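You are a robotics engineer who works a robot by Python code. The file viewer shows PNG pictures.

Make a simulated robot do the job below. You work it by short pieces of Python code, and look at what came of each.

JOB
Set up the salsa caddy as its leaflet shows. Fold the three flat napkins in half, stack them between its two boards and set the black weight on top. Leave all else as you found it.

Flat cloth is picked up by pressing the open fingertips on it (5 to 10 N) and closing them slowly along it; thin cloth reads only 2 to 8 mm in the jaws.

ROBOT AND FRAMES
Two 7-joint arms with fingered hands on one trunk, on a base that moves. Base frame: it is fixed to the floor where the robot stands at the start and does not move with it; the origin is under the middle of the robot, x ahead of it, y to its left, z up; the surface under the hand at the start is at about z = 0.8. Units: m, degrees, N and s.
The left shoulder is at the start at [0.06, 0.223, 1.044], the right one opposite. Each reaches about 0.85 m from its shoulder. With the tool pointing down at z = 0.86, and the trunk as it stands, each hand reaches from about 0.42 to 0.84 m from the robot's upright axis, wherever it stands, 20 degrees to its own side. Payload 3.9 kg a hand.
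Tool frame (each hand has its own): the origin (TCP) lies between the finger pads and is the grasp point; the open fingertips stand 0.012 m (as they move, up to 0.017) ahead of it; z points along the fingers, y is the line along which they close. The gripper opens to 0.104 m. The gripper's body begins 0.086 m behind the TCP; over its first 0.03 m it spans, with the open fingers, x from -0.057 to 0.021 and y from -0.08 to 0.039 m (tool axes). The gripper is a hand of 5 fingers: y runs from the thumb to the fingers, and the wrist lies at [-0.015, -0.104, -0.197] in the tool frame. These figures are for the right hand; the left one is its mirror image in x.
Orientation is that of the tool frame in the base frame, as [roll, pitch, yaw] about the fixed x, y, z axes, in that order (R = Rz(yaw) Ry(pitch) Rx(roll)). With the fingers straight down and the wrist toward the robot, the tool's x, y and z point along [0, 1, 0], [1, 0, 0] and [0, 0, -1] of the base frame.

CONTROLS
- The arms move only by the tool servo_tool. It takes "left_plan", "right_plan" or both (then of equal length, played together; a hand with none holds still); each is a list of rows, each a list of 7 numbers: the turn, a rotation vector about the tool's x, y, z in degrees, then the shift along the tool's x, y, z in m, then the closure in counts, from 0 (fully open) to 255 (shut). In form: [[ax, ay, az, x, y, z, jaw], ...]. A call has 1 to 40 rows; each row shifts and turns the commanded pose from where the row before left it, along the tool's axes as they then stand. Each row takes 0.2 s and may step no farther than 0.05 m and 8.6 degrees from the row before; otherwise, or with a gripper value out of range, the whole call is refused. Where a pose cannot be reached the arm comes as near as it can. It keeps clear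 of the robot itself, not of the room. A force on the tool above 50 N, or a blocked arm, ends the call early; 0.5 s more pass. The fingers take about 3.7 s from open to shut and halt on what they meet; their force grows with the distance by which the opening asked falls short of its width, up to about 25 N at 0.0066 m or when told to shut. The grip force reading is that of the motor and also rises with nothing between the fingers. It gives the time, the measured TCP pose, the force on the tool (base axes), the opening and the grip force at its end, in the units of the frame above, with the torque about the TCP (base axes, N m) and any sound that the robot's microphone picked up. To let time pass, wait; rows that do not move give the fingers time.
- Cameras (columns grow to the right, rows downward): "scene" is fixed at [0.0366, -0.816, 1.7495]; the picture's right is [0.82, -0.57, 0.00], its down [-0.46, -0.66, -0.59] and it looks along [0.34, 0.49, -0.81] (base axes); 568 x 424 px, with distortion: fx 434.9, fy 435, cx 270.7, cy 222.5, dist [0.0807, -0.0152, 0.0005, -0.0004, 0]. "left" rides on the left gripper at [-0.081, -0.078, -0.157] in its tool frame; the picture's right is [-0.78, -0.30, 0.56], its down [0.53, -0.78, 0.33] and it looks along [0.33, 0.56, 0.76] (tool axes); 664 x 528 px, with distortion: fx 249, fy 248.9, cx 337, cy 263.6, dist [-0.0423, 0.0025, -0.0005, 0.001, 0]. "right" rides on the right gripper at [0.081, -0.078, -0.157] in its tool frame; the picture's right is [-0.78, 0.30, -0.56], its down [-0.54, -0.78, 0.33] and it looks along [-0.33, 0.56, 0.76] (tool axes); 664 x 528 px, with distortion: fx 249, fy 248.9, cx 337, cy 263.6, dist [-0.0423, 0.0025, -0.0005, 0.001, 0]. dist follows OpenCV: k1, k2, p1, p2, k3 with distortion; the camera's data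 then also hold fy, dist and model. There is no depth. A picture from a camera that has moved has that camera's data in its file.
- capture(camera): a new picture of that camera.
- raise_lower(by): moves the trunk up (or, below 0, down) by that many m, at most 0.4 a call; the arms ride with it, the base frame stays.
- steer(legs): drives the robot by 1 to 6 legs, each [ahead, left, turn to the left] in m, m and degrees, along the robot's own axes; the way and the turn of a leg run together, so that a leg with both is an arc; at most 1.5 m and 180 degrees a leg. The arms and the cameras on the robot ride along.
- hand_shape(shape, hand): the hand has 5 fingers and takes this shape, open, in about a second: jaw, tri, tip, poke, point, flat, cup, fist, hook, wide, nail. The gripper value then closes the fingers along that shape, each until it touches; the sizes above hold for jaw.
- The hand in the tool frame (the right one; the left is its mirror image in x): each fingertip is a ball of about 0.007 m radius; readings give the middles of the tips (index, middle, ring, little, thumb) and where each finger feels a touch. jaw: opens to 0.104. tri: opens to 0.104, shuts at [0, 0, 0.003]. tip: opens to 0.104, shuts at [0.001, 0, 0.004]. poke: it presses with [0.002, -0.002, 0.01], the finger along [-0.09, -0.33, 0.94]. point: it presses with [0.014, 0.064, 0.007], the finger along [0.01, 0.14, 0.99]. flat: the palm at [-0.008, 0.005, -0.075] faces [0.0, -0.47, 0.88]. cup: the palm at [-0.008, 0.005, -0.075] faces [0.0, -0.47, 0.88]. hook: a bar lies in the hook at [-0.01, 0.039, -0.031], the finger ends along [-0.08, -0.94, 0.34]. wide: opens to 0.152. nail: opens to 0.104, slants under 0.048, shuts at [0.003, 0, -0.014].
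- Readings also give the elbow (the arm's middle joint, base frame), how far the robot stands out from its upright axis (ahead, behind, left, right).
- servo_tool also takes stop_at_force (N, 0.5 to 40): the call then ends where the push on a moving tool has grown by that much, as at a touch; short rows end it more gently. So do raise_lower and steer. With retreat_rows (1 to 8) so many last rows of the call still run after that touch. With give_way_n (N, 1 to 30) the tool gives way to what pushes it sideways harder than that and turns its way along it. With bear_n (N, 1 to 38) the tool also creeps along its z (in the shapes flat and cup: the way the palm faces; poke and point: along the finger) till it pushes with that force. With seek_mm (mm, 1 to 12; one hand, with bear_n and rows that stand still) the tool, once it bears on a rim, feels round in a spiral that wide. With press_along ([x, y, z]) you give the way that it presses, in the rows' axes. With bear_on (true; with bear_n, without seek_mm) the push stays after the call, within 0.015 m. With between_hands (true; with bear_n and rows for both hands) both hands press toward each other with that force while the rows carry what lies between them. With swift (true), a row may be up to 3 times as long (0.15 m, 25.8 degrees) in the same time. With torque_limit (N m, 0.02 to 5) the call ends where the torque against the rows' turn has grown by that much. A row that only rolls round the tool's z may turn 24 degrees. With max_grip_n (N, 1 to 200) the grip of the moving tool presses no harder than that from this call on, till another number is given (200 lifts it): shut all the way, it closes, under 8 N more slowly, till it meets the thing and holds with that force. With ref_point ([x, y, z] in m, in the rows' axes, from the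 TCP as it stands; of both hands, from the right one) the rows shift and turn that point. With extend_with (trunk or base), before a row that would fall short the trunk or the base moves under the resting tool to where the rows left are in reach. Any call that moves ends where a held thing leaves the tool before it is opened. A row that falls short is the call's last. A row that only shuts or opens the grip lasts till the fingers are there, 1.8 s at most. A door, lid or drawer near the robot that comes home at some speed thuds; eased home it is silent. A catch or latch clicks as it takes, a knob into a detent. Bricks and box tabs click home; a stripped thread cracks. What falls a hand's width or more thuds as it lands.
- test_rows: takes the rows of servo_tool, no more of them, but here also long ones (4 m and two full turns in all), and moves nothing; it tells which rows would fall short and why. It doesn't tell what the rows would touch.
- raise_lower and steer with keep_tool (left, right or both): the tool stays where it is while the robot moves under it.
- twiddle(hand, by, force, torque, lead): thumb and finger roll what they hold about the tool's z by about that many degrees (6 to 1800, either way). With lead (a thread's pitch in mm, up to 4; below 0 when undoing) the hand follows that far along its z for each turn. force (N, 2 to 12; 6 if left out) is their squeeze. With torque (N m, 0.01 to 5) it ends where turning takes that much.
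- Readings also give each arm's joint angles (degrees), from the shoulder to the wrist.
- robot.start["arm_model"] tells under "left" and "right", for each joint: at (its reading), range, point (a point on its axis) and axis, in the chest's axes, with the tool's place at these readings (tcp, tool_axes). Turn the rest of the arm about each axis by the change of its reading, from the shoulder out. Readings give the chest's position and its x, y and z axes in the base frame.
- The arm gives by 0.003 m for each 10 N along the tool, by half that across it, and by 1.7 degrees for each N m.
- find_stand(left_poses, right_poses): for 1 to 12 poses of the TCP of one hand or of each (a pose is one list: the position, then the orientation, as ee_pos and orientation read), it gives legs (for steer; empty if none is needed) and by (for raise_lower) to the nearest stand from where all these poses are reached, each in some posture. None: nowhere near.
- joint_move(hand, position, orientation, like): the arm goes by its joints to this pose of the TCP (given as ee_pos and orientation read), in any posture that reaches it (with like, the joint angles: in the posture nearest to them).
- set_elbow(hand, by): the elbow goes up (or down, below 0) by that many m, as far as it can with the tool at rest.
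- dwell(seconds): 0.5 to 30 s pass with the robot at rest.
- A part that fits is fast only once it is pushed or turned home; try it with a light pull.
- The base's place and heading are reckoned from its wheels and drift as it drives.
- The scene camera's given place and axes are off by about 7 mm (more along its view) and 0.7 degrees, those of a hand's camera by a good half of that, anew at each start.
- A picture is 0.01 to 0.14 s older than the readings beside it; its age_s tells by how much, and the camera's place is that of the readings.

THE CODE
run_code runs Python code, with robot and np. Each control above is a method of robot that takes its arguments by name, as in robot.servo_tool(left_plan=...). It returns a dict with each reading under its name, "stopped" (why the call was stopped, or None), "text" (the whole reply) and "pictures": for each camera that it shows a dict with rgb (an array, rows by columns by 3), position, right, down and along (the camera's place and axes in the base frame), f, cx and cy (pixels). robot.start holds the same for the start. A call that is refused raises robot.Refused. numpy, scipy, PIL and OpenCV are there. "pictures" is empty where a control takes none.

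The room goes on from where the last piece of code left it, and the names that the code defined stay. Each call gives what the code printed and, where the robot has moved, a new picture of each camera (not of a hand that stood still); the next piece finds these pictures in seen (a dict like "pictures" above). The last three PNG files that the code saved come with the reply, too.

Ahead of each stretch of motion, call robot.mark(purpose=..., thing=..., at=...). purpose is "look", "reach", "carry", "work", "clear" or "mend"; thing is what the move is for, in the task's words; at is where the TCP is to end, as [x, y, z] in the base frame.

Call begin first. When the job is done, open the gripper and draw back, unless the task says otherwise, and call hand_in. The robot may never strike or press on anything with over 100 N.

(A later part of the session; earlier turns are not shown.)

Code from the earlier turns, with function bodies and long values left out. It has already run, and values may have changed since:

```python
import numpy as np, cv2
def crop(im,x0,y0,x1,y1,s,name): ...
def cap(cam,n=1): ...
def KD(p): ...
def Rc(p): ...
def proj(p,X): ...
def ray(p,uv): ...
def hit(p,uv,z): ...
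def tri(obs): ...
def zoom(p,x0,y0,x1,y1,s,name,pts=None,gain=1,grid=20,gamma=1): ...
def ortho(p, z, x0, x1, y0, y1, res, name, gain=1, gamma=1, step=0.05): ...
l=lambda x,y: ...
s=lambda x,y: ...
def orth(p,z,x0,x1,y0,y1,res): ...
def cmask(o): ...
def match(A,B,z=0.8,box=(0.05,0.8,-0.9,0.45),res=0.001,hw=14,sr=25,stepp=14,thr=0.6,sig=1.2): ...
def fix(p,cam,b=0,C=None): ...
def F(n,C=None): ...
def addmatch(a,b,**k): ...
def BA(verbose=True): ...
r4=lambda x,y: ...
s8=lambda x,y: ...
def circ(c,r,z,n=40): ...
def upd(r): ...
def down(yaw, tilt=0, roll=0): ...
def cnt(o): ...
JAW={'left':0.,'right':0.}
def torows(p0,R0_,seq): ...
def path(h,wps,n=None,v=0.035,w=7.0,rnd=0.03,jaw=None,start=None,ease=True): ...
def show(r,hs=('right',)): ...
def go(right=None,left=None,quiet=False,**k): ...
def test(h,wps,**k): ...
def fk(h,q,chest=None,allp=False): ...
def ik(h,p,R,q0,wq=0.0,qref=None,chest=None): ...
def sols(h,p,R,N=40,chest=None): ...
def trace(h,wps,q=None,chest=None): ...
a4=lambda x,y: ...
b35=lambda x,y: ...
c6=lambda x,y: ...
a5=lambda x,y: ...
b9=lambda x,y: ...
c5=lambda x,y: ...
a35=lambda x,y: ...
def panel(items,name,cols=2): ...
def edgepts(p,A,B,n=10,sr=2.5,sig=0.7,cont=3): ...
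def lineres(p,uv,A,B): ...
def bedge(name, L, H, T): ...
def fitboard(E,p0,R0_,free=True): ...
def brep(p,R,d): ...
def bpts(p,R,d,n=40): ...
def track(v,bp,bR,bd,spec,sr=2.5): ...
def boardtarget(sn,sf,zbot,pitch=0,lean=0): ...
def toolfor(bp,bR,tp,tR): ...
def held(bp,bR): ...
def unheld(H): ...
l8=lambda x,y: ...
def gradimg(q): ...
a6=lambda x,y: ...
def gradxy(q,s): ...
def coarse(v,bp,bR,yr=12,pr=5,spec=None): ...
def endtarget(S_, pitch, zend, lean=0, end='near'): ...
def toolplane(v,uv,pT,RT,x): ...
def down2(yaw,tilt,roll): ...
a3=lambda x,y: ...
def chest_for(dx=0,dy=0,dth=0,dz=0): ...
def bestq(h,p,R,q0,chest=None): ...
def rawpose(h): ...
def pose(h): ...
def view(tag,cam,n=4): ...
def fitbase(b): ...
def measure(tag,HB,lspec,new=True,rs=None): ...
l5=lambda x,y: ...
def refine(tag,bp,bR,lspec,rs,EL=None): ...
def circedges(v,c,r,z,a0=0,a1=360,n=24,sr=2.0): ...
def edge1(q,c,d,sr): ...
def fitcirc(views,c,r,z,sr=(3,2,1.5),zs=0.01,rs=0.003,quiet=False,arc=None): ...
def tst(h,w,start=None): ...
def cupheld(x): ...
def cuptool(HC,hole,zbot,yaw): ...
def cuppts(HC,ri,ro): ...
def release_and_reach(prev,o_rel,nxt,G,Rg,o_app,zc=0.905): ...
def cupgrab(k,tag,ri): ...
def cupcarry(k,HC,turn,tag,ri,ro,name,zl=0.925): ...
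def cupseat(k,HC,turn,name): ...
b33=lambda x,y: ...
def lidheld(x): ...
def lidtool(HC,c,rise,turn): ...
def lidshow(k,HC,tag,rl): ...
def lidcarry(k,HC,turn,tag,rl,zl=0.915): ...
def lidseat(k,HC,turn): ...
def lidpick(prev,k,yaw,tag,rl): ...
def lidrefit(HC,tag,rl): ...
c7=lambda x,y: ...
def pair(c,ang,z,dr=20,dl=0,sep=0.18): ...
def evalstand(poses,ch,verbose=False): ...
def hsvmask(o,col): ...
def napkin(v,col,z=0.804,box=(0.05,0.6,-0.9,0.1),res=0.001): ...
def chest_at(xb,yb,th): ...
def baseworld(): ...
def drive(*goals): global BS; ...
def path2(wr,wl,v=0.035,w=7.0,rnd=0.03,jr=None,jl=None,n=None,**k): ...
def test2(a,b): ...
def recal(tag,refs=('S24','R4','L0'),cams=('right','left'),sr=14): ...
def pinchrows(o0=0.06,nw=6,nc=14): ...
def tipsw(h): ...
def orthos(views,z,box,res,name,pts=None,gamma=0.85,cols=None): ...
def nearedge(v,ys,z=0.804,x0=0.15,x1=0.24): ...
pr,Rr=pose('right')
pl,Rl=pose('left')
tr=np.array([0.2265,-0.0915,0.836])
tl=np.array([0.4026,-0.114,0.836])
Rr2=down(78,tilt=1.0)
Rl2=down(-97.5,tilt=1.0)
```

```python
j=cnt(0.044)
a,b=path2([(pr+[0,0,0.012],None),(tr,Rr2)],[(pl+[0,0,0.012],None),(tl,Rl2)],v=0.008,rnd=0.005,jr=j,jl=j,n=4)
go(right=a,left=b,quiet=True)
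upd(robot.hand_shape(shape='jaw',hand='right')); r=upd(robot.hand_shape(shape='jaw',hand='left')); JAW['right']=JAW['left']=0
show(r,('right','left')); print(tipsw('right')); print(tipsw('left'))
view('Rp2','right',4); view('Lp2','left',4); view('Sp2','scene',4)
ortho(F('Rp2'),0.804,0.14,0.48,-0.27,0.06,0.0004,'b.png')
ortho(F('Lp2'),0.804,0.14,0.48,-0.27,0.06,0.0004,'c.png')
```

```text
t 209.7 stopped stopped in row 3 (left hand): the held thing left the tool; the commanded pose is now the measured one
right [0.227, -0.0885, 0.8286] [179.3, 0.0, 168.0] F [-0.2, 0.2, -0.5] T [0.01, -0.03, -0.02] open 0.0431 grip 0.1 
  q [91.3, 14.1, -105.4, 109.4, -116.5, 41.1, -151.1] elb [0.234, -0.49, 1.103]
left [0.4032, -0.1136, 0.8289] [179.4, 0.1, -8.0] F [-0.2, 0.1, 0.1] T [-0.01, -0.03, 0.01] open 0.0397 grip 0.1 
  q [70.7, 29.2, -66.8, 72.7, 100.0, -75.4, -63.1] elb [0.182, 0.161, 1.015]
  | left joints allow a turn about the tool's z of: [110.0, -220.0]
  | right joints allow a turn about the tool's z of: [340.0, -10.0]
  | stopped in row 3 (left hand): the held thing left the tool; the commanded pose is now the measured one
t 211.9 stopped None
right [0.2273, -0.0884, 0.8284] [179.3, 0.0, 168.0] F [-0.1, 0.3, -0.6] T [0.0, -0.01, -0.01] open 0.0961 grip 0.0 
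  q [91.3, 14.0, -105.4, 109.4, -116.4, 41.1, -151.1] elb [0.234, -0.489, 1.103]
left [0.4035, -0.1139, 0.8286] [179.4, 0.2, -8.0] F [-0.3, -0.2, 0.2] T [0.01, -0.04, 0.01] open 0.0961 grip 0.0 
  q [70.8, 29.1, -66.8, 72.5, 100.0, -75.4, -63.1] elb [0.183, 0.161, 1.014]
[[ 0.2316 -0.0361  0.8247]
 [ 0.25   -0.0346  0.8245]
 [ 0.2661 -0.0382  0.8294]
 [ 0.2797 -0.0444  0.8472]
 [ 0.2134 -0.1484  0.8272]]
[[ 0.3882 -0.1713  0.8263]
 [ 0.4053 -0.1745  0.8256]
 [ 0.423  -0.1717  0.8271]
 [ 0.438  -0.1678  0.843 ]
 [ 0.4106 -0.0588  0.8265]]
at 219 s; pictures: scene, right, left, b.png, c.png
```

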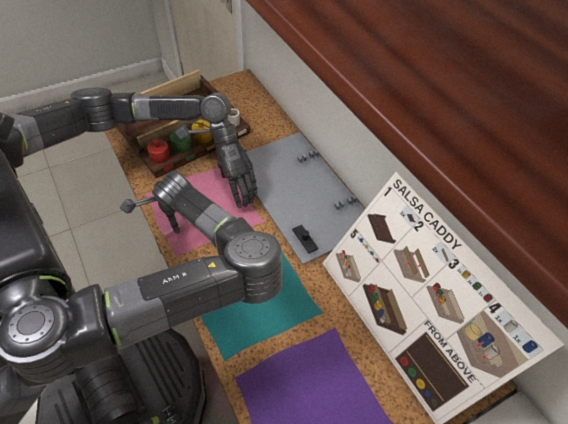

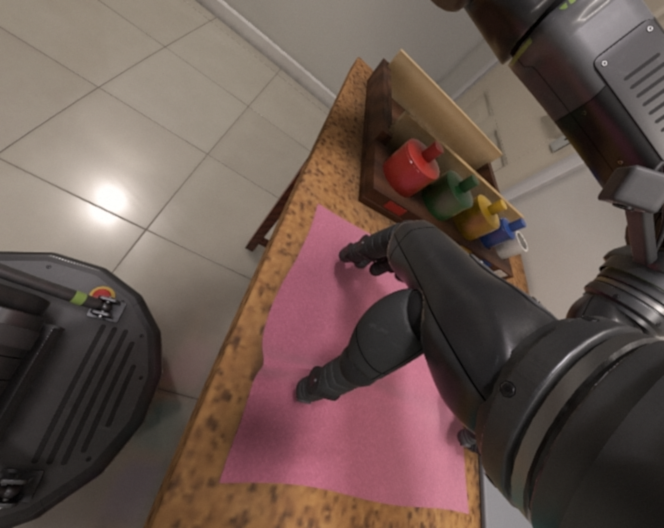

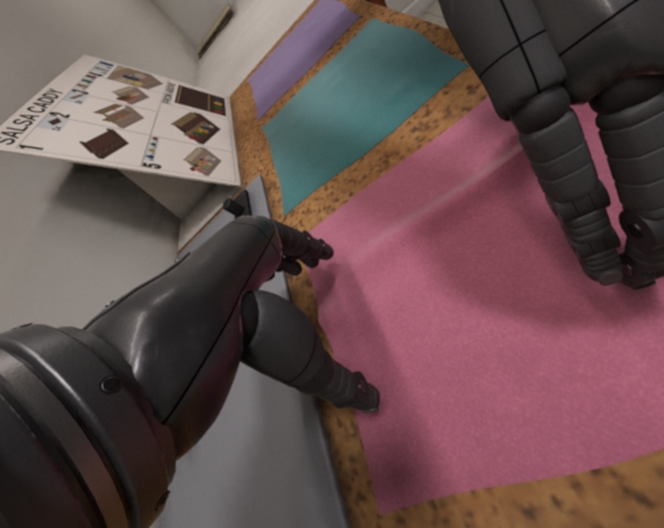

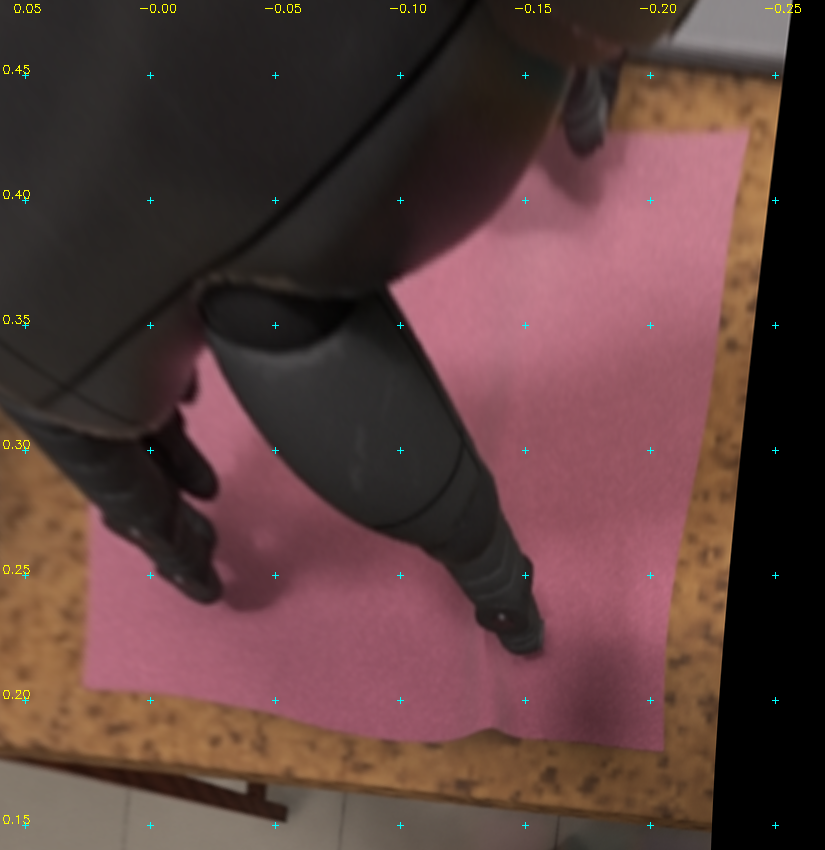

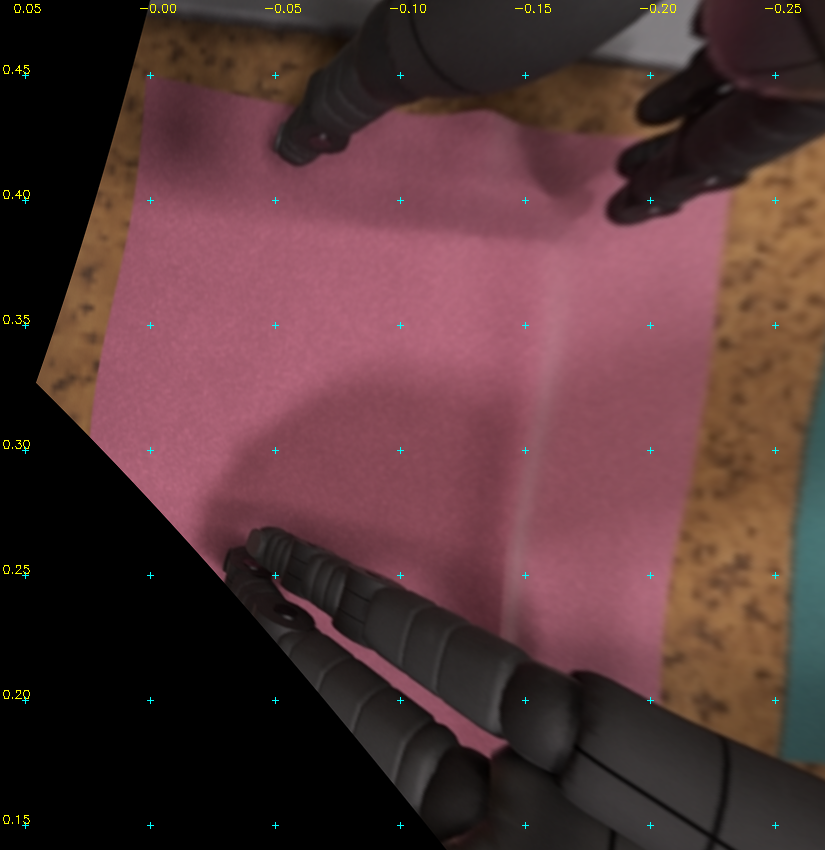

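```python
robot.mark(purpose='work',thing='pink napkin',at=[0.2265,-0.0915,0.812])
tr=np.array([0.2265,-0.0915,0.816]); tl=np.array([0.400,-0.1135,0.816])
a,b=path2([(tr,Rr2)],[(tl,Rl2)],v=0.008,jr=0,jl=0,n=3)
go(right=a,left=b,quiet=True)
rows=[[0,0,0,0,0,0,0]]*6+[[0,0,0,0,0,0,cnt(o)] for o in np.linspace(0.104,0.06,11)[1:]]+[[0,0,0,0,0,0,cnt(0.06)]]
r=go(right=rows,left=rows,bear_n=7)
print(tipsw('right')); print(tipsw('left'))
view('Rp3','right',2); view('Lp3','left',2); view('Sp3','scene',2)
zoom(F('Rp3'),150,150,500,528,2.5,'a.png'); zoom(F('Lp3'),230,100,664,528,2.2,'b.png'); zoom(F('Sp3'),120,130,300,280,5,'c.png')
```

```text
t 227.8 stopped None
right [0.2274, -0.0892, 0.8128] [179.2, 0.2, 168.1] F [-1.0, -0.7, 7.3] T [-0.25, 0.04, -0.03] open 0.0335 grip 0.5 
  q [89.4, 14.1, -106.4, 108.4, -118.7, 40.1, -151.1] elb [0.233, -0.489, 1.091]
left [0.4015, -0.11, 0.8104] [179.4, -0.1, -7.4] F [0.1, 2.4, 6.5] T [0.15, -0.03, 0.01] open 0.0437 grip 5.1 
  q [68.7, 29.4, -66.6, 72.3, 98.9, -73.8, -64.2] elb [0.177, 0.162, 1.005]
  | left_touch: [-, -, -, -, [-0.0045, -0.0242, 0.0109]]
  | left joints allow a turn about the tool's z of: [110.0, -220.0]
  | right joints allow a turn about the tool's z of: [360.0, -10.0]
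[[ 0.2246 -0.068   0.8096]
 [ 0.2422 -0.0715  0.8094]
 [ 0.2562 -0.0798  0.8131]
 [ 0.2726 -0.0819  0.825 ]
 [ 0.221  -0.119   0.8094]]
[[ 0.3917 -0.1374  0.8073]
 [ 0.4077 -0.1445  0.8072]
 [ 0.4236 -0.146   0.8113]
 [ 0.4388 -0.1496  0.8239]
 [ 0.4022 -0.0899  0.81  ]]
at 228 s; pictures: scene, right, left, a.png, b.png, c.png
```

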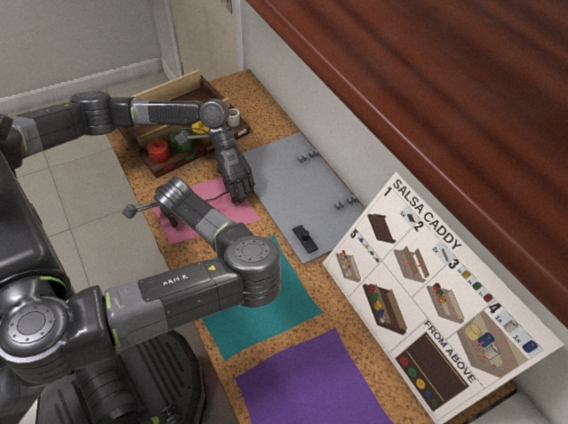

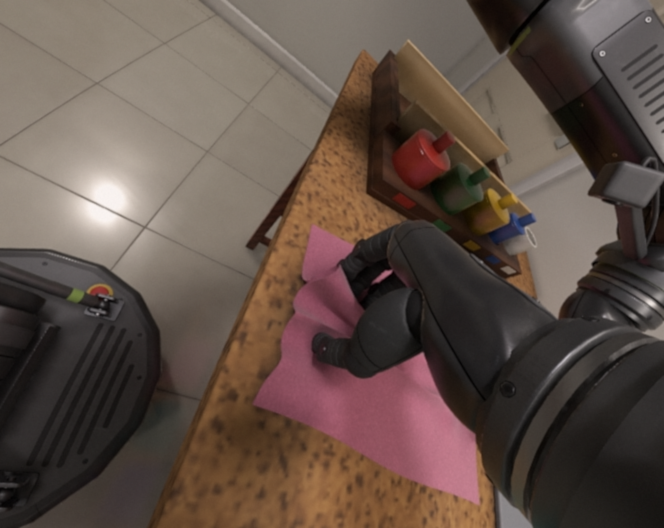

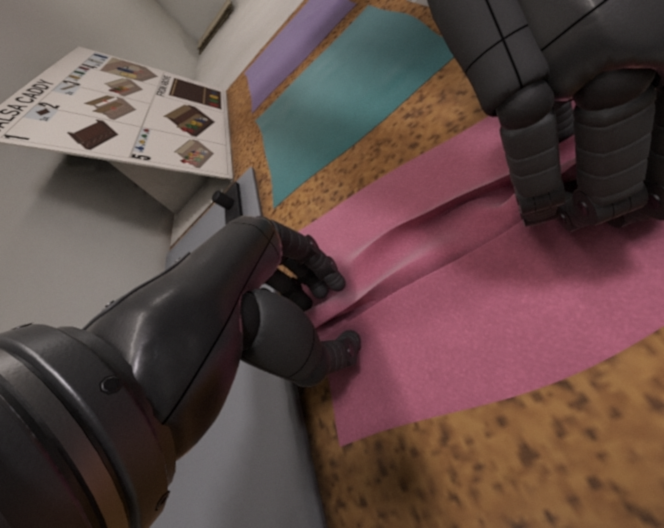

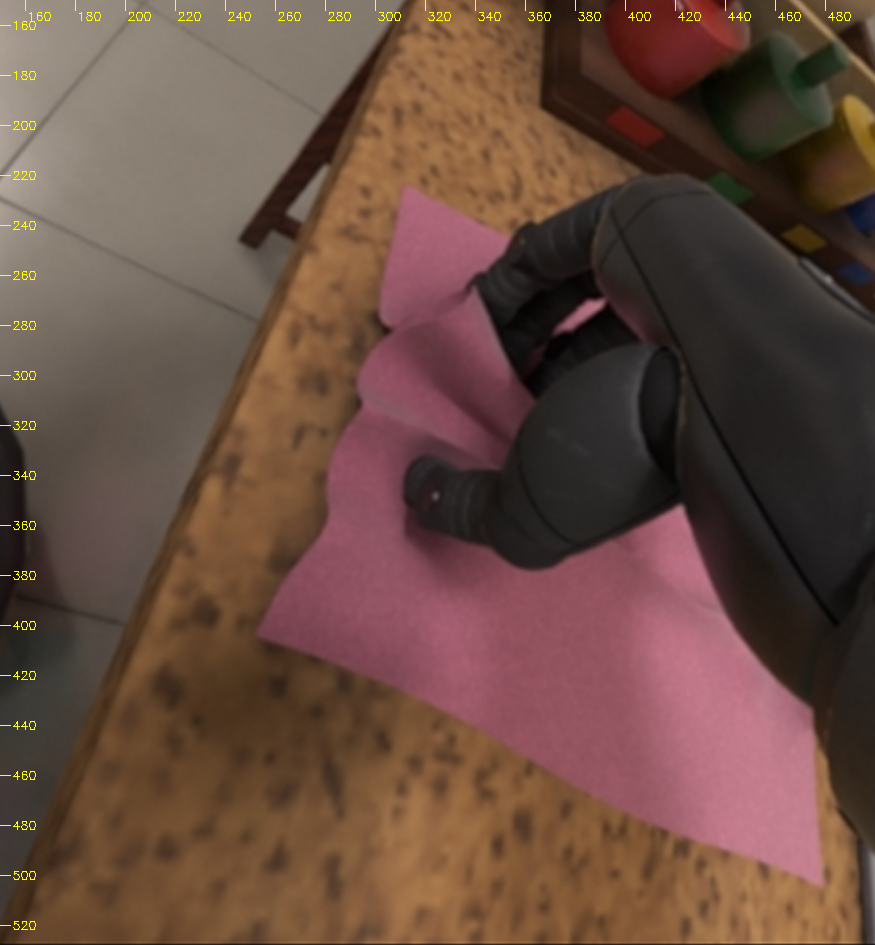

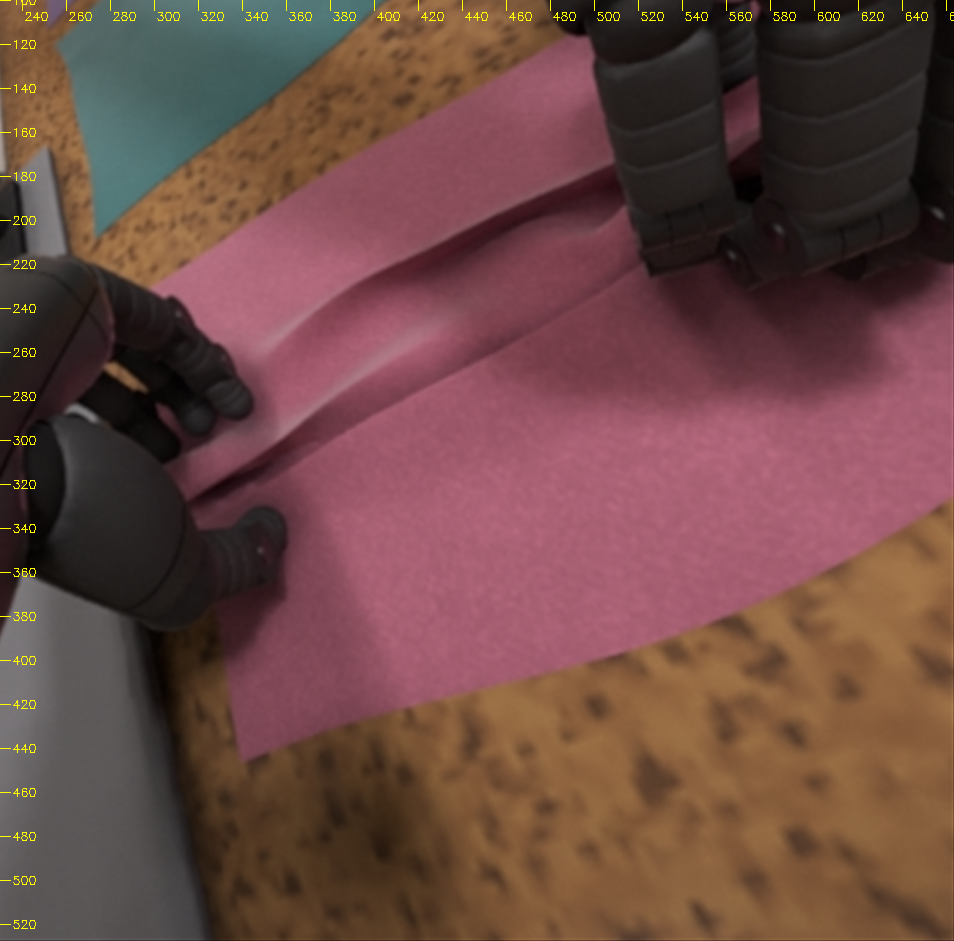

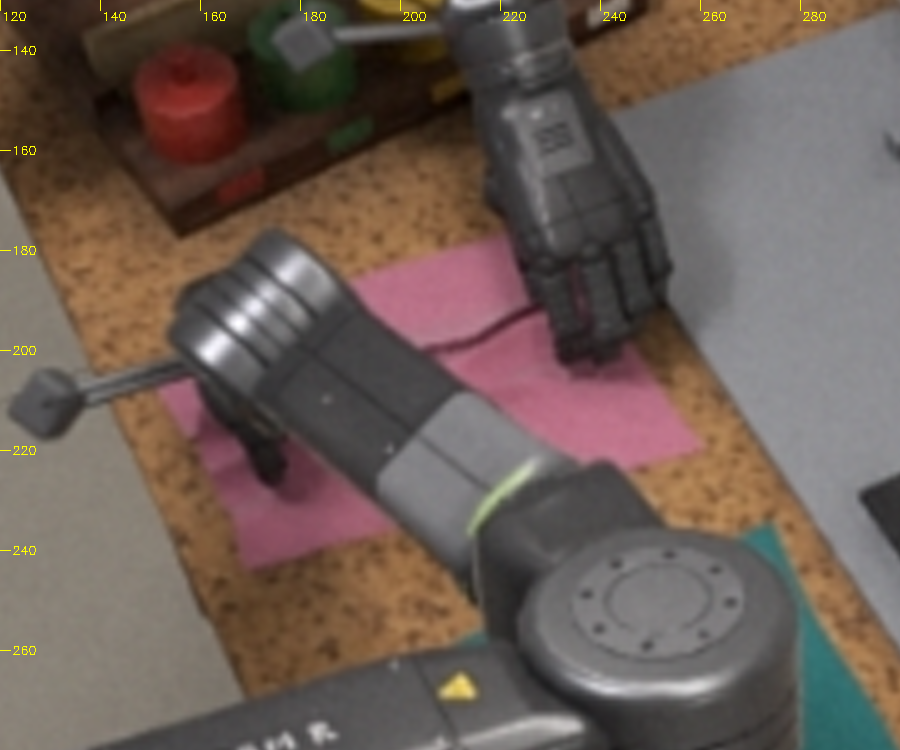

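```python
view('Rp3','right',3); view('Lp3','left',3); view('Sp3','scene',3)
orthos(['Rp3','Lp3'],0.804,(0.13,0.48,-0.31,0.08),0.0006,'a.png')
ortho(F('Sp3'),0.804,0.10,0.50,-0.34,0.10,0.0005,'b.png')
r=upd(robot.dwell(seconds=0.5)) if False else None
```

```text
at 228 s; pictures: a.png, b.png
```

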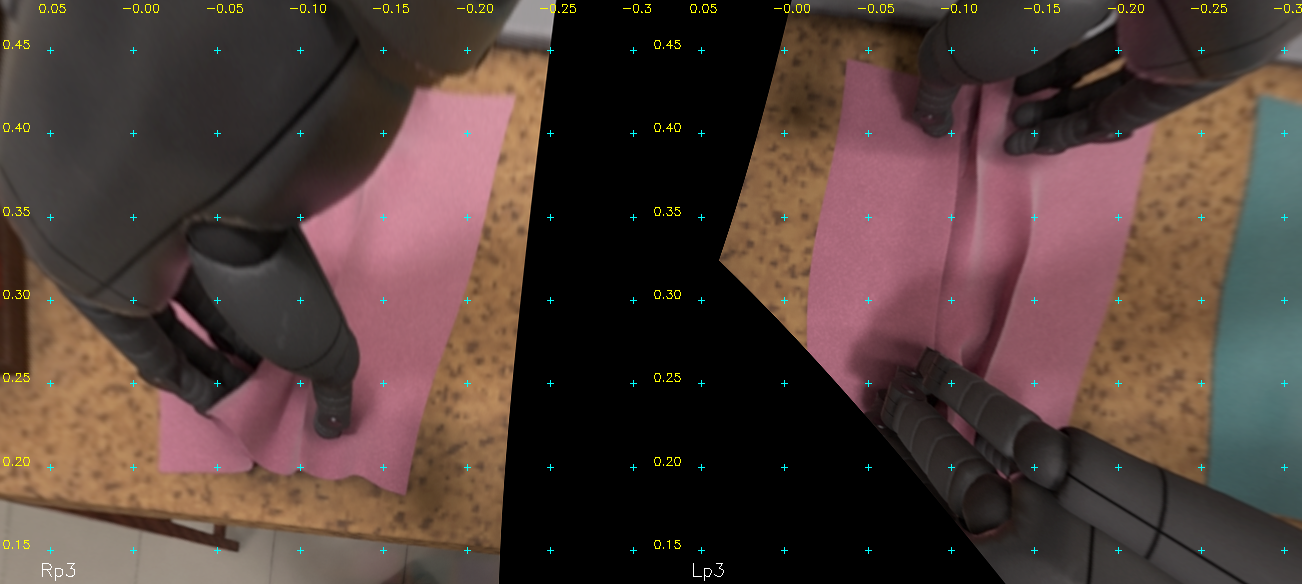

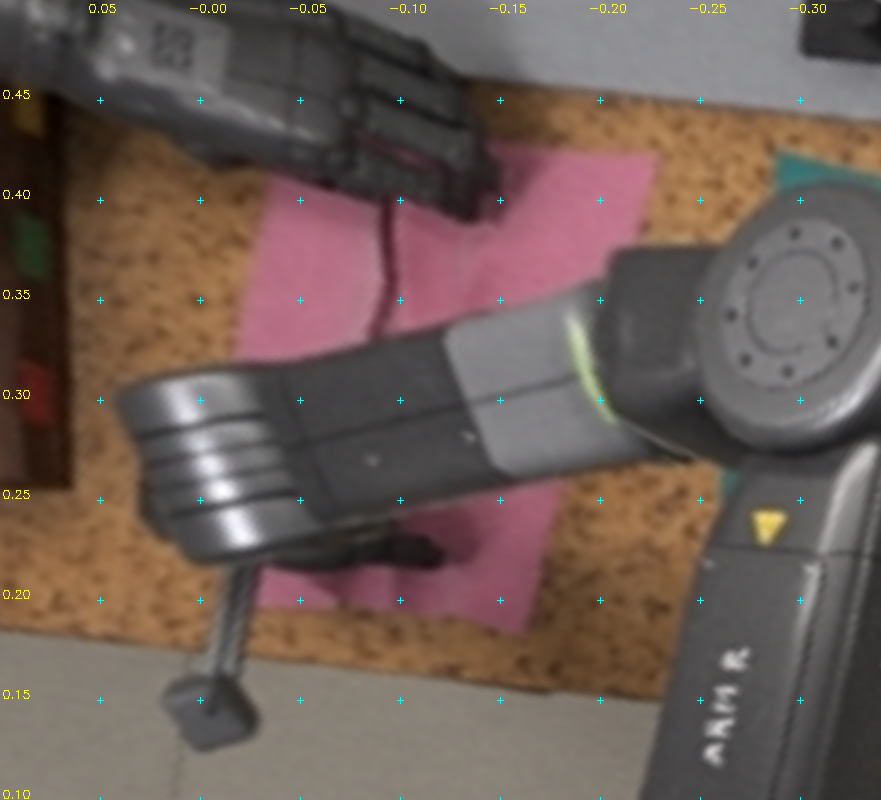

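```python
pr,Rr=pose('right'); pl,Rl=pose('left')
Rr3=down(78); Rl3=down(-98)
s_r=np.array([0.222,-0.154,0.815]); s_l=np.array([0.396,-0.204,0.815]); dv=np.array([-0.10,-0.995,0])
wr=[(pr+[0,0,0.035],None),(s_r+[0,0,0.03],Rr3),(s_r,Rr3)]; wl=[(pl+[0,0,0.035],None),(s_l+[0,0,0.03],Rl3),(s_l,Rl3)]
a,b=path2(wr+[(s_r+dv*0.094,Rr3)],wl+[(s_l+dv*0.055,Rl3)],v=0.025,rnd=0.012,jr=255,jl=255)
print(len(a),test2(a,b))
```

```text
12 every row is in reach
left fingertips at the last pose, as now bent (base frame): [[0.382, -0.281, 0.809], [0.398, -0.286, 0.81], [0.415, -0.285, 0.813], [0.43, -0.289, 0.826], [0.394, -0.235, 0.811]]
right fingertips at the last pose, as now bent (base frame): [[0.213, -0.223, 0.807], [0.229, -0.227, 0.807], [0.244, -0.235, 0.811], [0.26, -0.237, 0.823], [0.209, -0.273, 0.808]]
at 228 s; pictures: scene
```

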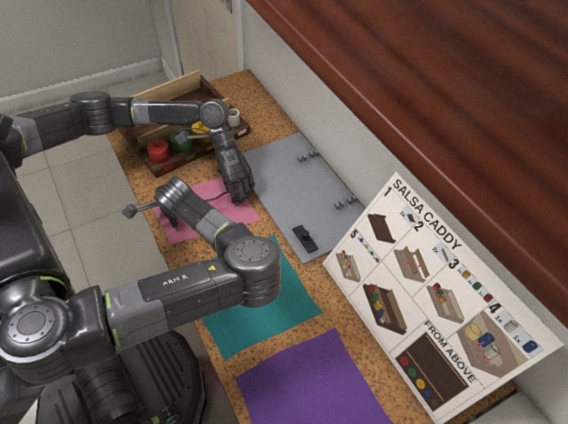

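```python
robot.mark(purpose='mend',thing='pink napkin',at=[0.222,-0.154,0.813])
def run2(wr,wl,jr,jl,tries=3,kw={},**k):
    # play a two-hand path; after a false 'held thing left' stop go on with the rest
    for t in range(tries):
        a,b=path2(wr,wl,jr=jr,jl=jl,**k); r=go(right=a,left=b,quiet=True,**kw)
        if not r['stopped'] or 'held thing left' not in r['stopped']: break
        wr=wr[-1:]; wl=wl[-1:]; k.pop('n',None)
    return r
j=cnt(0.06)
r=run2([(pr+[0,-0.004,0.036],Rr3)],[(pl+[0,-0.004,0.036],Rl3)],j,j,v=0.015,ease=False)
show(r,('right','left'))
r=run2([(s_r+[0,0.01,0.03],Rr3),(s_r+[0,0,0.004],Rr3)],[(s_l+[0,0.012,0.03],Rl3),(s_l+[0,0,0.004],Rl3)],255,255,v=0.012,rnd=0.012)
show(r,('right','left')); print(tipsw('right')); print(tipsw('left'))
view('Rp4','right',2); view('Lp4','left',2)
orthos(['Rp4','Lp4'],0.804,(0.13,0.48,-0.31,0.08),0.0006,'a.png')
```

```text
t 229.0 stopped stopped in row 3 (right hand): the held thing left the tool; the commanded pose is now the measured one
right [0.2271, -0.0938, 0.8403] [179.8, -0.1, 168.1] F [-0.2, 0.4, -0.5] T [-0.02, -0.02, -0.02] open 0.0512 grip 0.0 
  q [92.9, 14.9, -104.7, 110.4, -113.9, 41.9, -152.0] elb [0.234, -0.494, 1.112]
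left [0.4009, -0.1141, 0.8389] [179.5, -0.3, -8.0] F [-0.3, -0.1, -0.1] T [-0.01, -0.04, 0.01] open 0.0515 grip 0.0 
  q [70.9, 29.7, -65.7, 74.4, 99.3, -76.1, -61.6] elb [0.182, 0.164, 1.016]
  | left joints allow a turn about the tool's z of: [110.0, -220.0]
  | right joints allow a turn about the tool's z of: [340.0, -10.0]
  | stopped in row 3 (right hand): the held thing left the tool; the commanded pose is now the measured one
t 230.0 stopped None
right [0.2267, -0.0933, 0.8488] [179.9, -0.1, 168.1] F [-0.3, 0.3, -0.8] T [0.02, -0.03, -0.02] open 0.0583 grip 0.1 
  q [93.9, 14.9, -104.1, 110.9, -112.6, 42.4, -152.1] elb [0.234, -0.494, 1.118]
left [0.4012, -0.1137, 0.8459] [-179.8, 0.1, -8.0] F [-0.3, 0.0, 0.0] T [-0.01, -0.04, 0.01] open 0.058 grip 0.0 
  q [71.8, 29.5, -65.7, 74.5, 99.2, -77.2, -60.6] elb [0.184, 0.163, 1.02]
  | left joints allow a turn about the tool's z of: [110.0, -220.0]
  | right joints allow a turn about the tool's z of: [340.0, -10.0]
t 233.7 stopped None
right [0.224, -0.1518, 0.8192] [-180.0, 0.3, 168.0] F [-0.1, 0.4, -0.6] T [-0.01, -0.02, -0.02] open 0.0 grip 2.9 
  q [91.1, 24.7, -107.5, 116.9, -117.7, 39.9, -154.5] elb [0.218, -0.548, 1.102]
left [0.3977, -0.2029, 0.8194] [-180.0, -0.2, -8.0] F [0.0, 0.1, 0.3] T [0.0, 0.0, 0.0] open 0.0 grip 2.8 
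  q [70.3, 18.4, -67.8, 70.3, 93.4, -72.0, -55.8] elb [0.201, 0.103, 1.003]
  | left joints allow a turn about the tool's z of: [60.0, -220.0]
  | right joints allow a turn about the tool's z of: [210.0, -10.0]
[[ 0.217  -0.1479  0.8153]
 [ 0.2342 -0.1537  0.8158]
 [ 0.25   -0.1549  0.8178]
 [ 0.2659 -0.1565  0.8316]
 [ 0.221  -0.1593  0.8164]]
[[ 0.3904 -0.2046  0.8153]
 [ 0.4073 -0.2086  0.8159]
 [ 0.4226 -0.2126  0.8196]
 [ 0.438  -0.2172  0.8316]
 [ 0.3986 -0.1967  0.8172]]
at 234 s; pictures: scene, right, left, a.png
```

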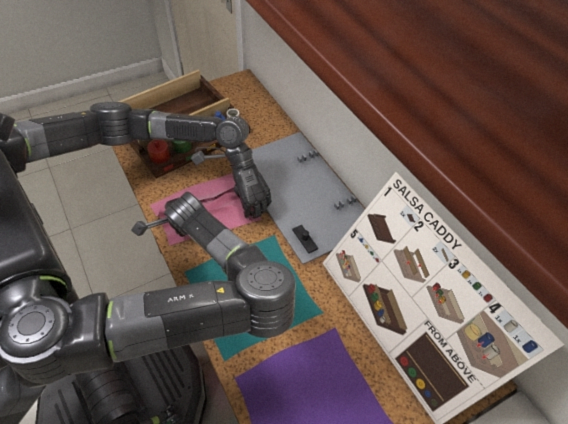

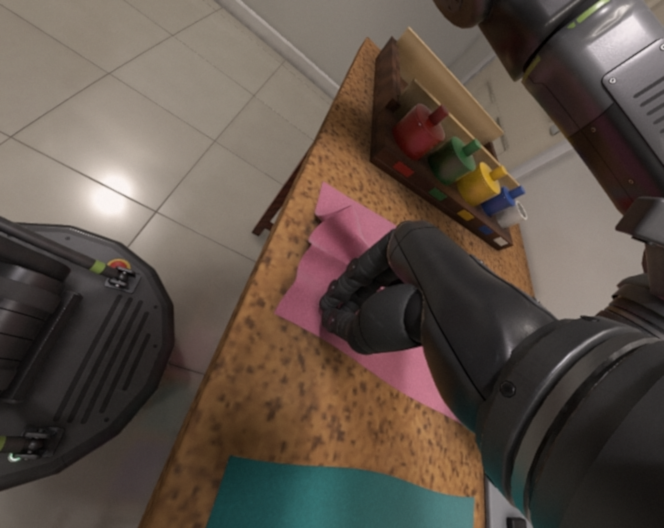

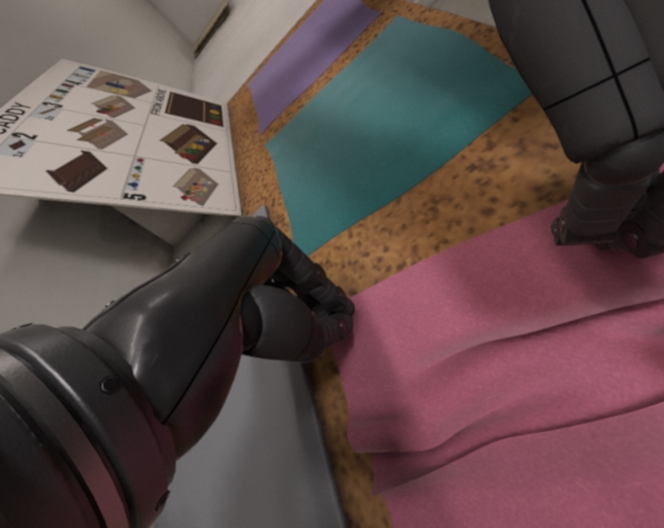

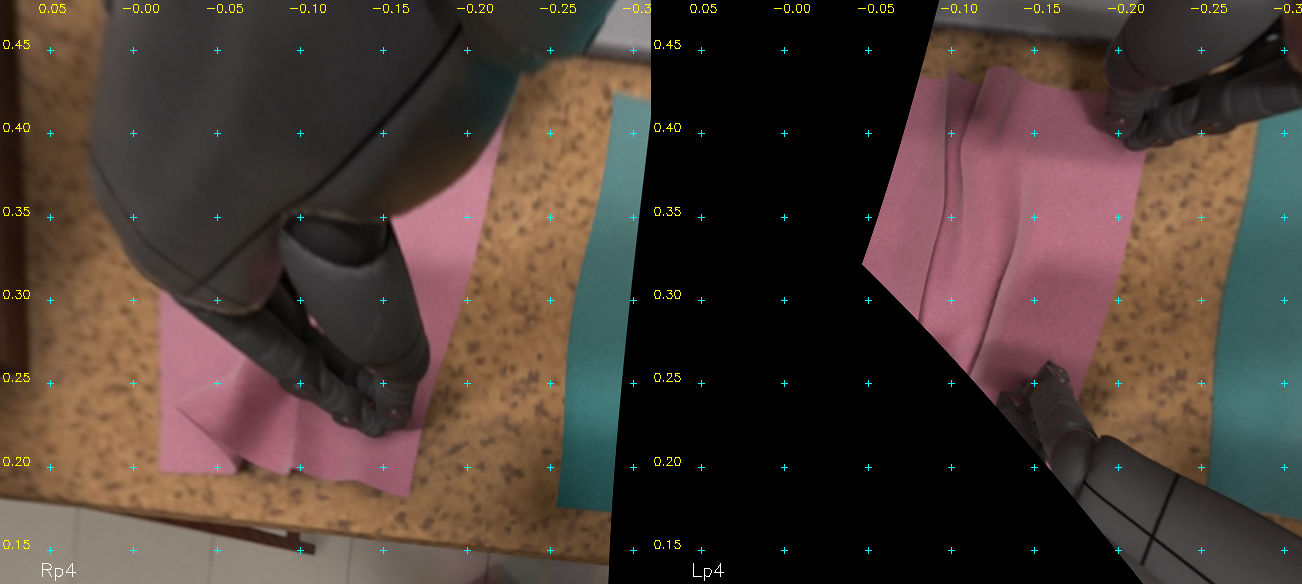

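```python
robot.mark(purpose='mend',thing='pink napkin',at=[0.213,-0.248,0.813])
pr,Rr=pose('right'); pl,Rl=pose('left')
pre=[[0,0,0,0,0,0.003,255],[0,0,0,0,0,0.002,255]]+[[0,0,0,0,0,0,255]]*3
a,b=path2([(pr+dv*0.094,Rr)],[(pl+dv*0.055,Rl)],jr=255,jl=255,n=11)
r=go(right=pre+a,left=pre+b,bear_n=3)
view('Rp5','right',2); view('Lp5','left',2); view('Sp5','scene',2)
orthos(['Rp5','Lp5'],0.804,(0.13,0.48,-0.33,0.06),0.0006,'a.png')
ortho(F('Sp5'),0.804,0.10,0.50,-0.34,0.10,0.0006,'b.png')
```

```text
t 237.5 stopped None
right [0.2148, -0.2441, 0.8123] [179.9, 0.2, 168.1] F [0.3, 2.4, 3.6] T [0.03, -0.04, -0.02] open 0.0 grip 14.9 
  q [92.8, 41.7, -112.6, 125.3, -114.7, 35.2, -165.7] elb [0.17, -0.633, 1.111]
left [0.3923, -0.2577, 0.8111] [-180.0, -0.3, -7.9] F [-0.3, 1.4, 2.9] T [-0.02, -0.06, 0.03] open 0.0 grip 14.9 
  q [70.1, 11.0, -68.9, 66.2, 90.2, -69.7, -53.0] elb [0.209, 0.062, 0.999]
  | left joints allow a turn about the tool's z of: [50.0, -190.0]
  | right joints allow a turn about the tool's z of: [350.0, 0.0]
at 237 s; pictures: scene, right, left, a.png, b.png
```

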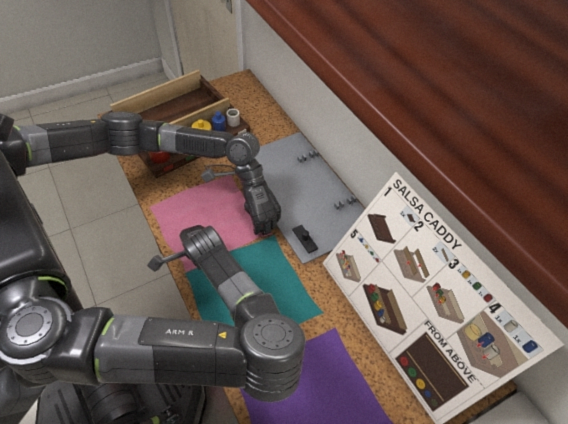

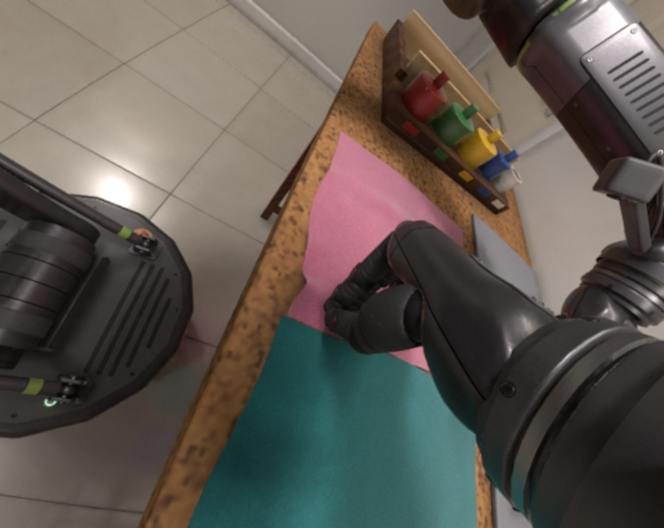

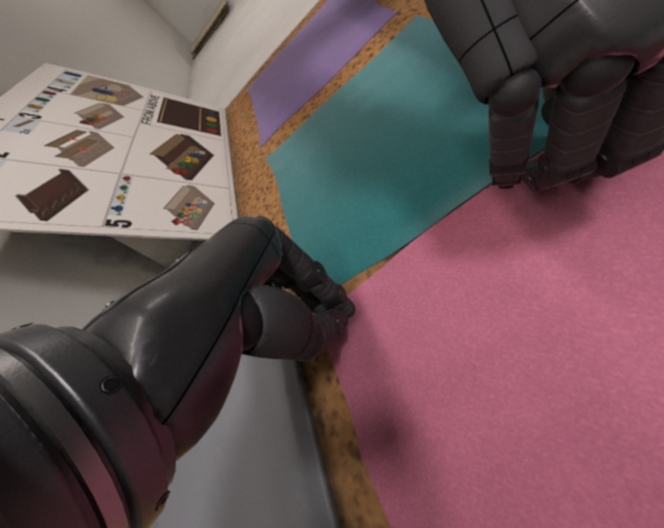

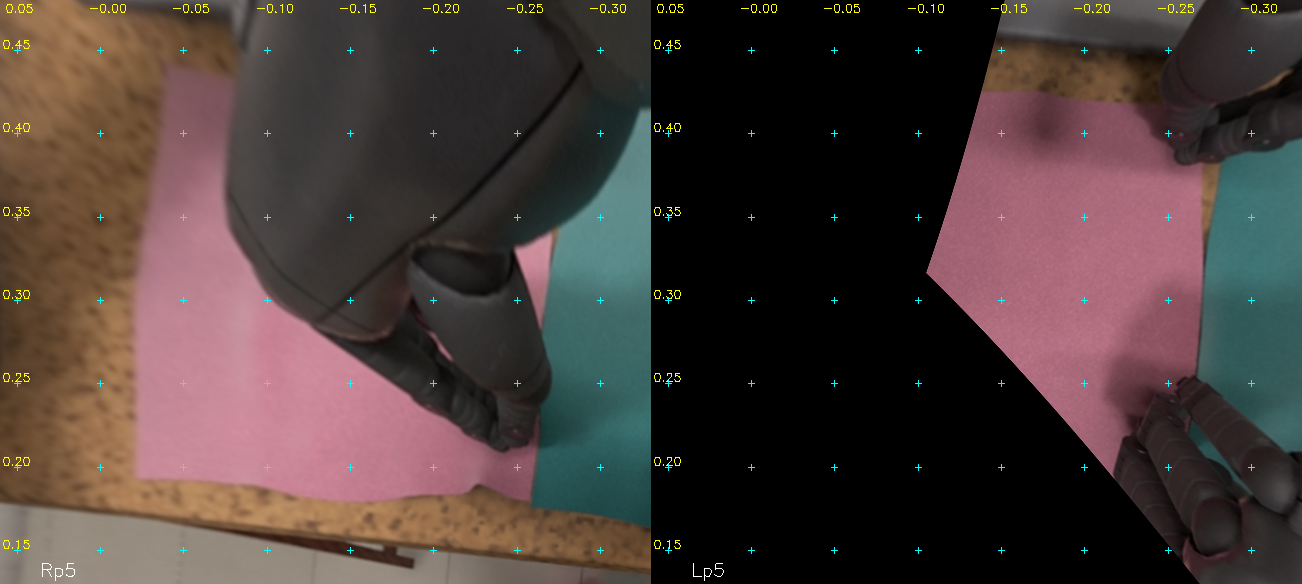

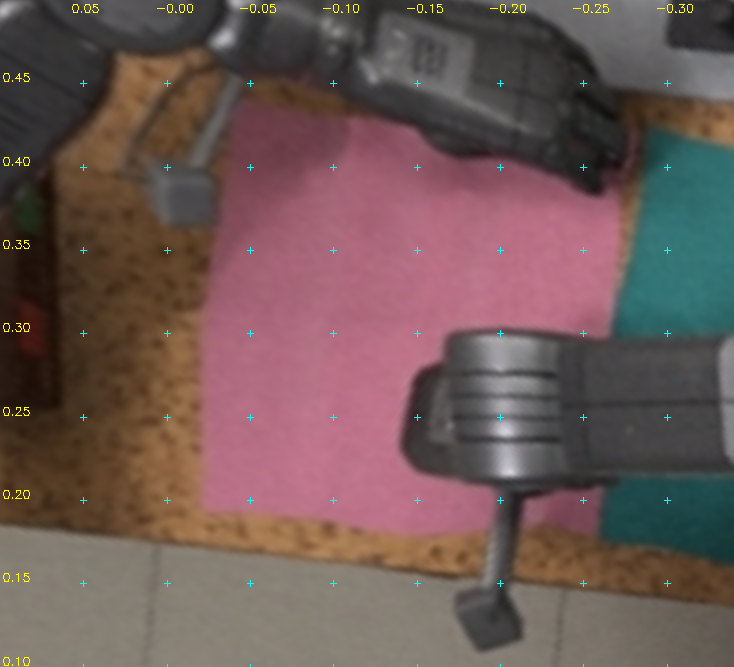

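```python
robot.mark(purpose='reach',thing='pink napkin',at=[0.212,-0.1425,0.813])
pr,Rr=pose('right'); pl,Rl=pose('left')
tr=np.array([0.212,-0.1425,0.818]); tl=np.array([0.389,-0.151,0.818]); Rr4=down(82); Rl4=down(-93)
j=cnt(0.039)
a,b=path2([(pr+[0,0,0.022],None),(tr+[0,0,0.016],Rr4),(tr,Rr4)],[(pl+[0,0,0.022],None),(tl+[0,0,0.016],Rl4),(tl,Rl4)],v=0.016,rnd=0.012,jr=j,jl=j)
for i in range(2): a[i][6]=b[i][6]=255
r=go(right=a,left=b); print(len(a)); print(tipsw('right')); print(tipsw('left'))
view('Rp6','right',2); view('Lp6','left',2); view('Sp6','scene',2)
orthos(['Rp6','Lp6'],0.804,(0.13,0.48,-0.33,0.06),0.0006,'a.png',pts=[pose('right')[0],pose('left')[0]])
```

```text
t 240.3 stopped None
right [0.2131, -0.1412, 0.8158] [-179.6, -0.2, 171.9] F [-0.2, 0.3, -0.5] T [-0.01, -0.02, -0.01] open 0.0391 grip 0.0 
  q [91.3, 22.4, -108.3, 115.8, -114.6, 38.8, -158.3] elb [0.222, -0.536, 1.103]
left [0.3902, -0.1481, 0.8168] [179.8, 0.3, -3.0] F [-0.3, -0.1, 0.2] T [0.02, -0.06, 0.02] open 0.0384 grip 0.0 
  q [67.4, 27.3, -65.4, 77.8, 93.2, -71.4, -52.7] elb [0.179, 0.152, 0.997]
  | left joints allow a turn about the tool's z of: [120.0, -210.0]
  | right joints allow a turn about the tool's z of: [350.0, 0.0]
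12
[[ 0.2101 -0.1161  0.812 ]
 [ 0.2268 -0.1176  0.8115]
 [ 0.242  -0.1193  0.8156]
 [ 0.2578 -0.1203  0.8277]
 [ 0.2086 -0.1705  0.8132]]
[[ 0.3814 -0.1772  0.8127]
 [ 0.3982 -0.1771  0.8121]
 [ 0.4153 -0.1784  0.8172]
 [ 0.4291 -0.181   0.8279]
 [ 0.3905 -0.1226  0.8138]]
at 240 s; pictures: scene, right, left, a.png
```

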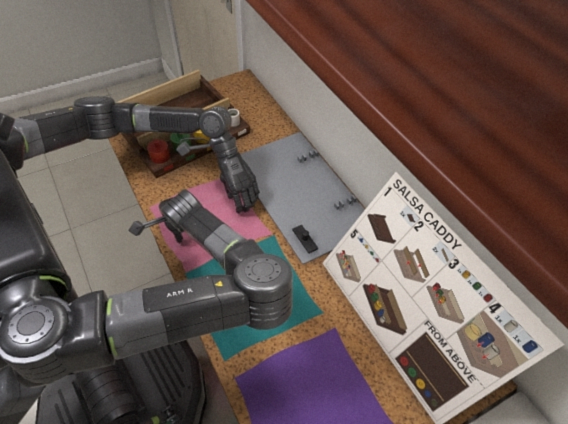

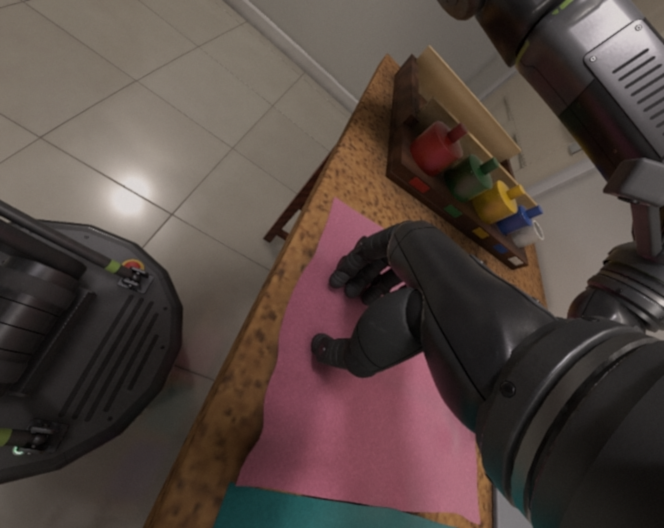

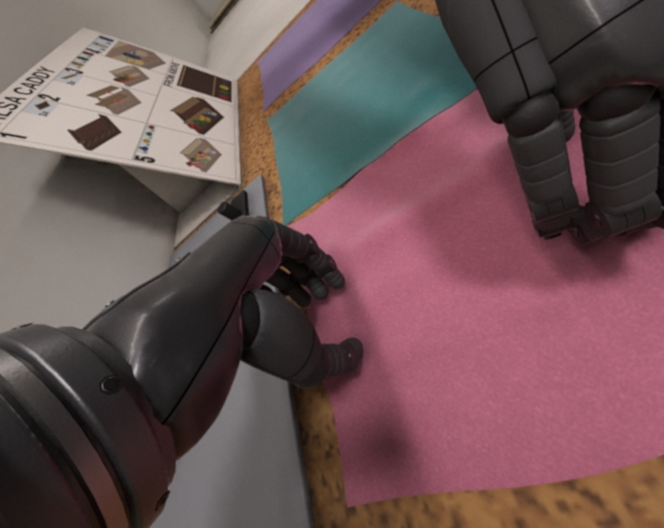

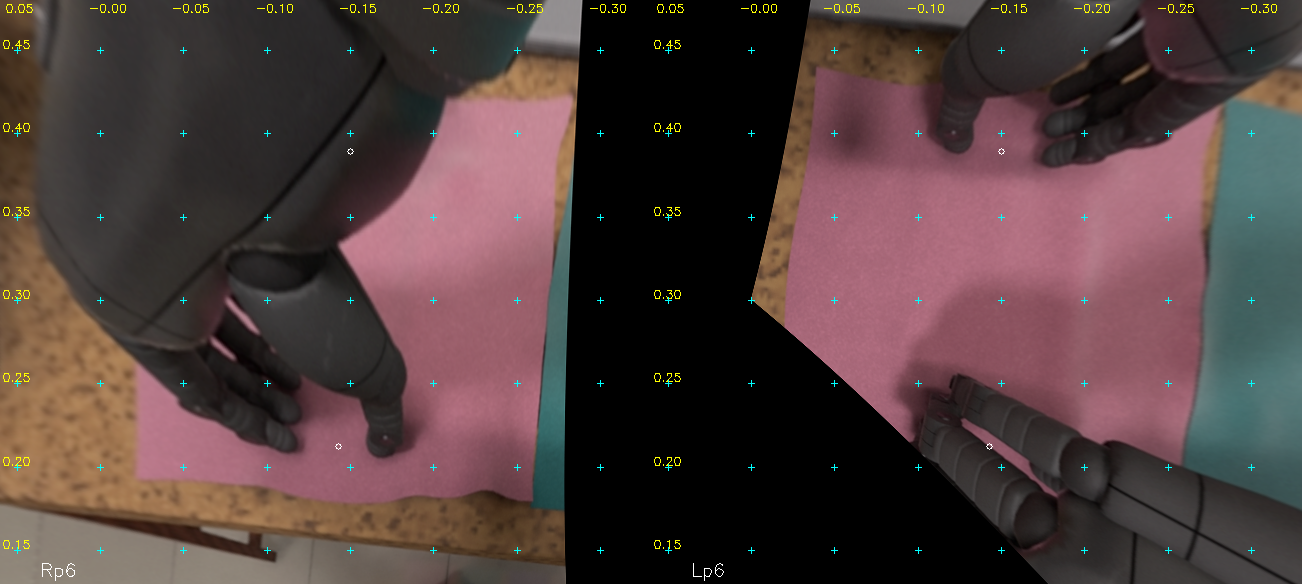

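```python
robot.mark(purpose='work',thing='pink napkin',at=[0.212,-0.1425,0.812])
tr=np.array([0.212,-0.1425,0.8155]); tl=np.array([0.389,-0.1555,0.8155]); Rr4=down(82); Rl4=down(-94)
a,b=path2([(tr,Rr4)],[(tl,Rl4)],jr=j,jl=j,n=2,ease=False)
go(right=a,left=b,quiet=True)
rows=[[0,0,0,0,0,0,j]]*6+[[0,0,0,0,0,0,255]]*6
r=go(right=rows,left=rows,bear_n=6,max_grip_n=7)
print(tipsw('right')); print(tipsw('left'))
view('Rp7','right',2); view('Lp7','left',2); view('Sp7','scene',2)
zoom(F('Rp7'),150,150,500,528,2.5,'a.png'); zoom(F('Lp7'),230,100,664,528,2.2,'b.png'); orthos(['Rp7','Lp7'],0.804,(0.13,0.48,-0.33,0.06),0.0006,'c.png',pts=[pose('right')[0],pose('left')[0]])
```

```text
t 245.5 stopped None
right [0.2132, -0.1404, 0.8119] [179.8, 0.2, 172.4] F [0.9, -0.8, 7.3] T [-0.09, -0.07, -0.01] open 0.0012 grip 7.2 
  q [90.6, 22.5, -108.5, 115.5, -115.7, 38.0, -158.9] elb [0.222, -0.536, 1.099]
left [0.3903, -0.1544, 0.8113] [179.9, -0.2, -3.9] F [0.0, 1.2, 6.6] T [-0.04, -0.07, 0.0] open 0.0022 grip 7.5 
  q [67.0, 26.2, -65.6, 76.8, 92.5, -71.1, -53.8] elb [0.181, 0.145, 0.994]
  | left joints allow a turn about the tool's z of: [110.0, -210.0]
  | right joints allow a turn about the tool's z of: [350.0, 0.0]
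[[ 0.2063 -0.1411  0.8094]
 [ 0.2218 -0.1447  0.8085]
 [ 0.2388 -0.1462  0.812 ]
 [ 0.2533 -0.1456  0.8238]
 [ 0.2104 -0.1561  0.8098]]
[[ 0.3822 -0.1722  0.8075]
 [ 0.4004 -0.1617  0.8073]
 [ 0.4165 -0.1645  0.8115]
 [ 0.4318 -0.1661  0.8235]
 [ 0.3881 -0.1526  0.8084]]
at 246 s; pictures: scene, right, left, a.png, b.png, c.png
```

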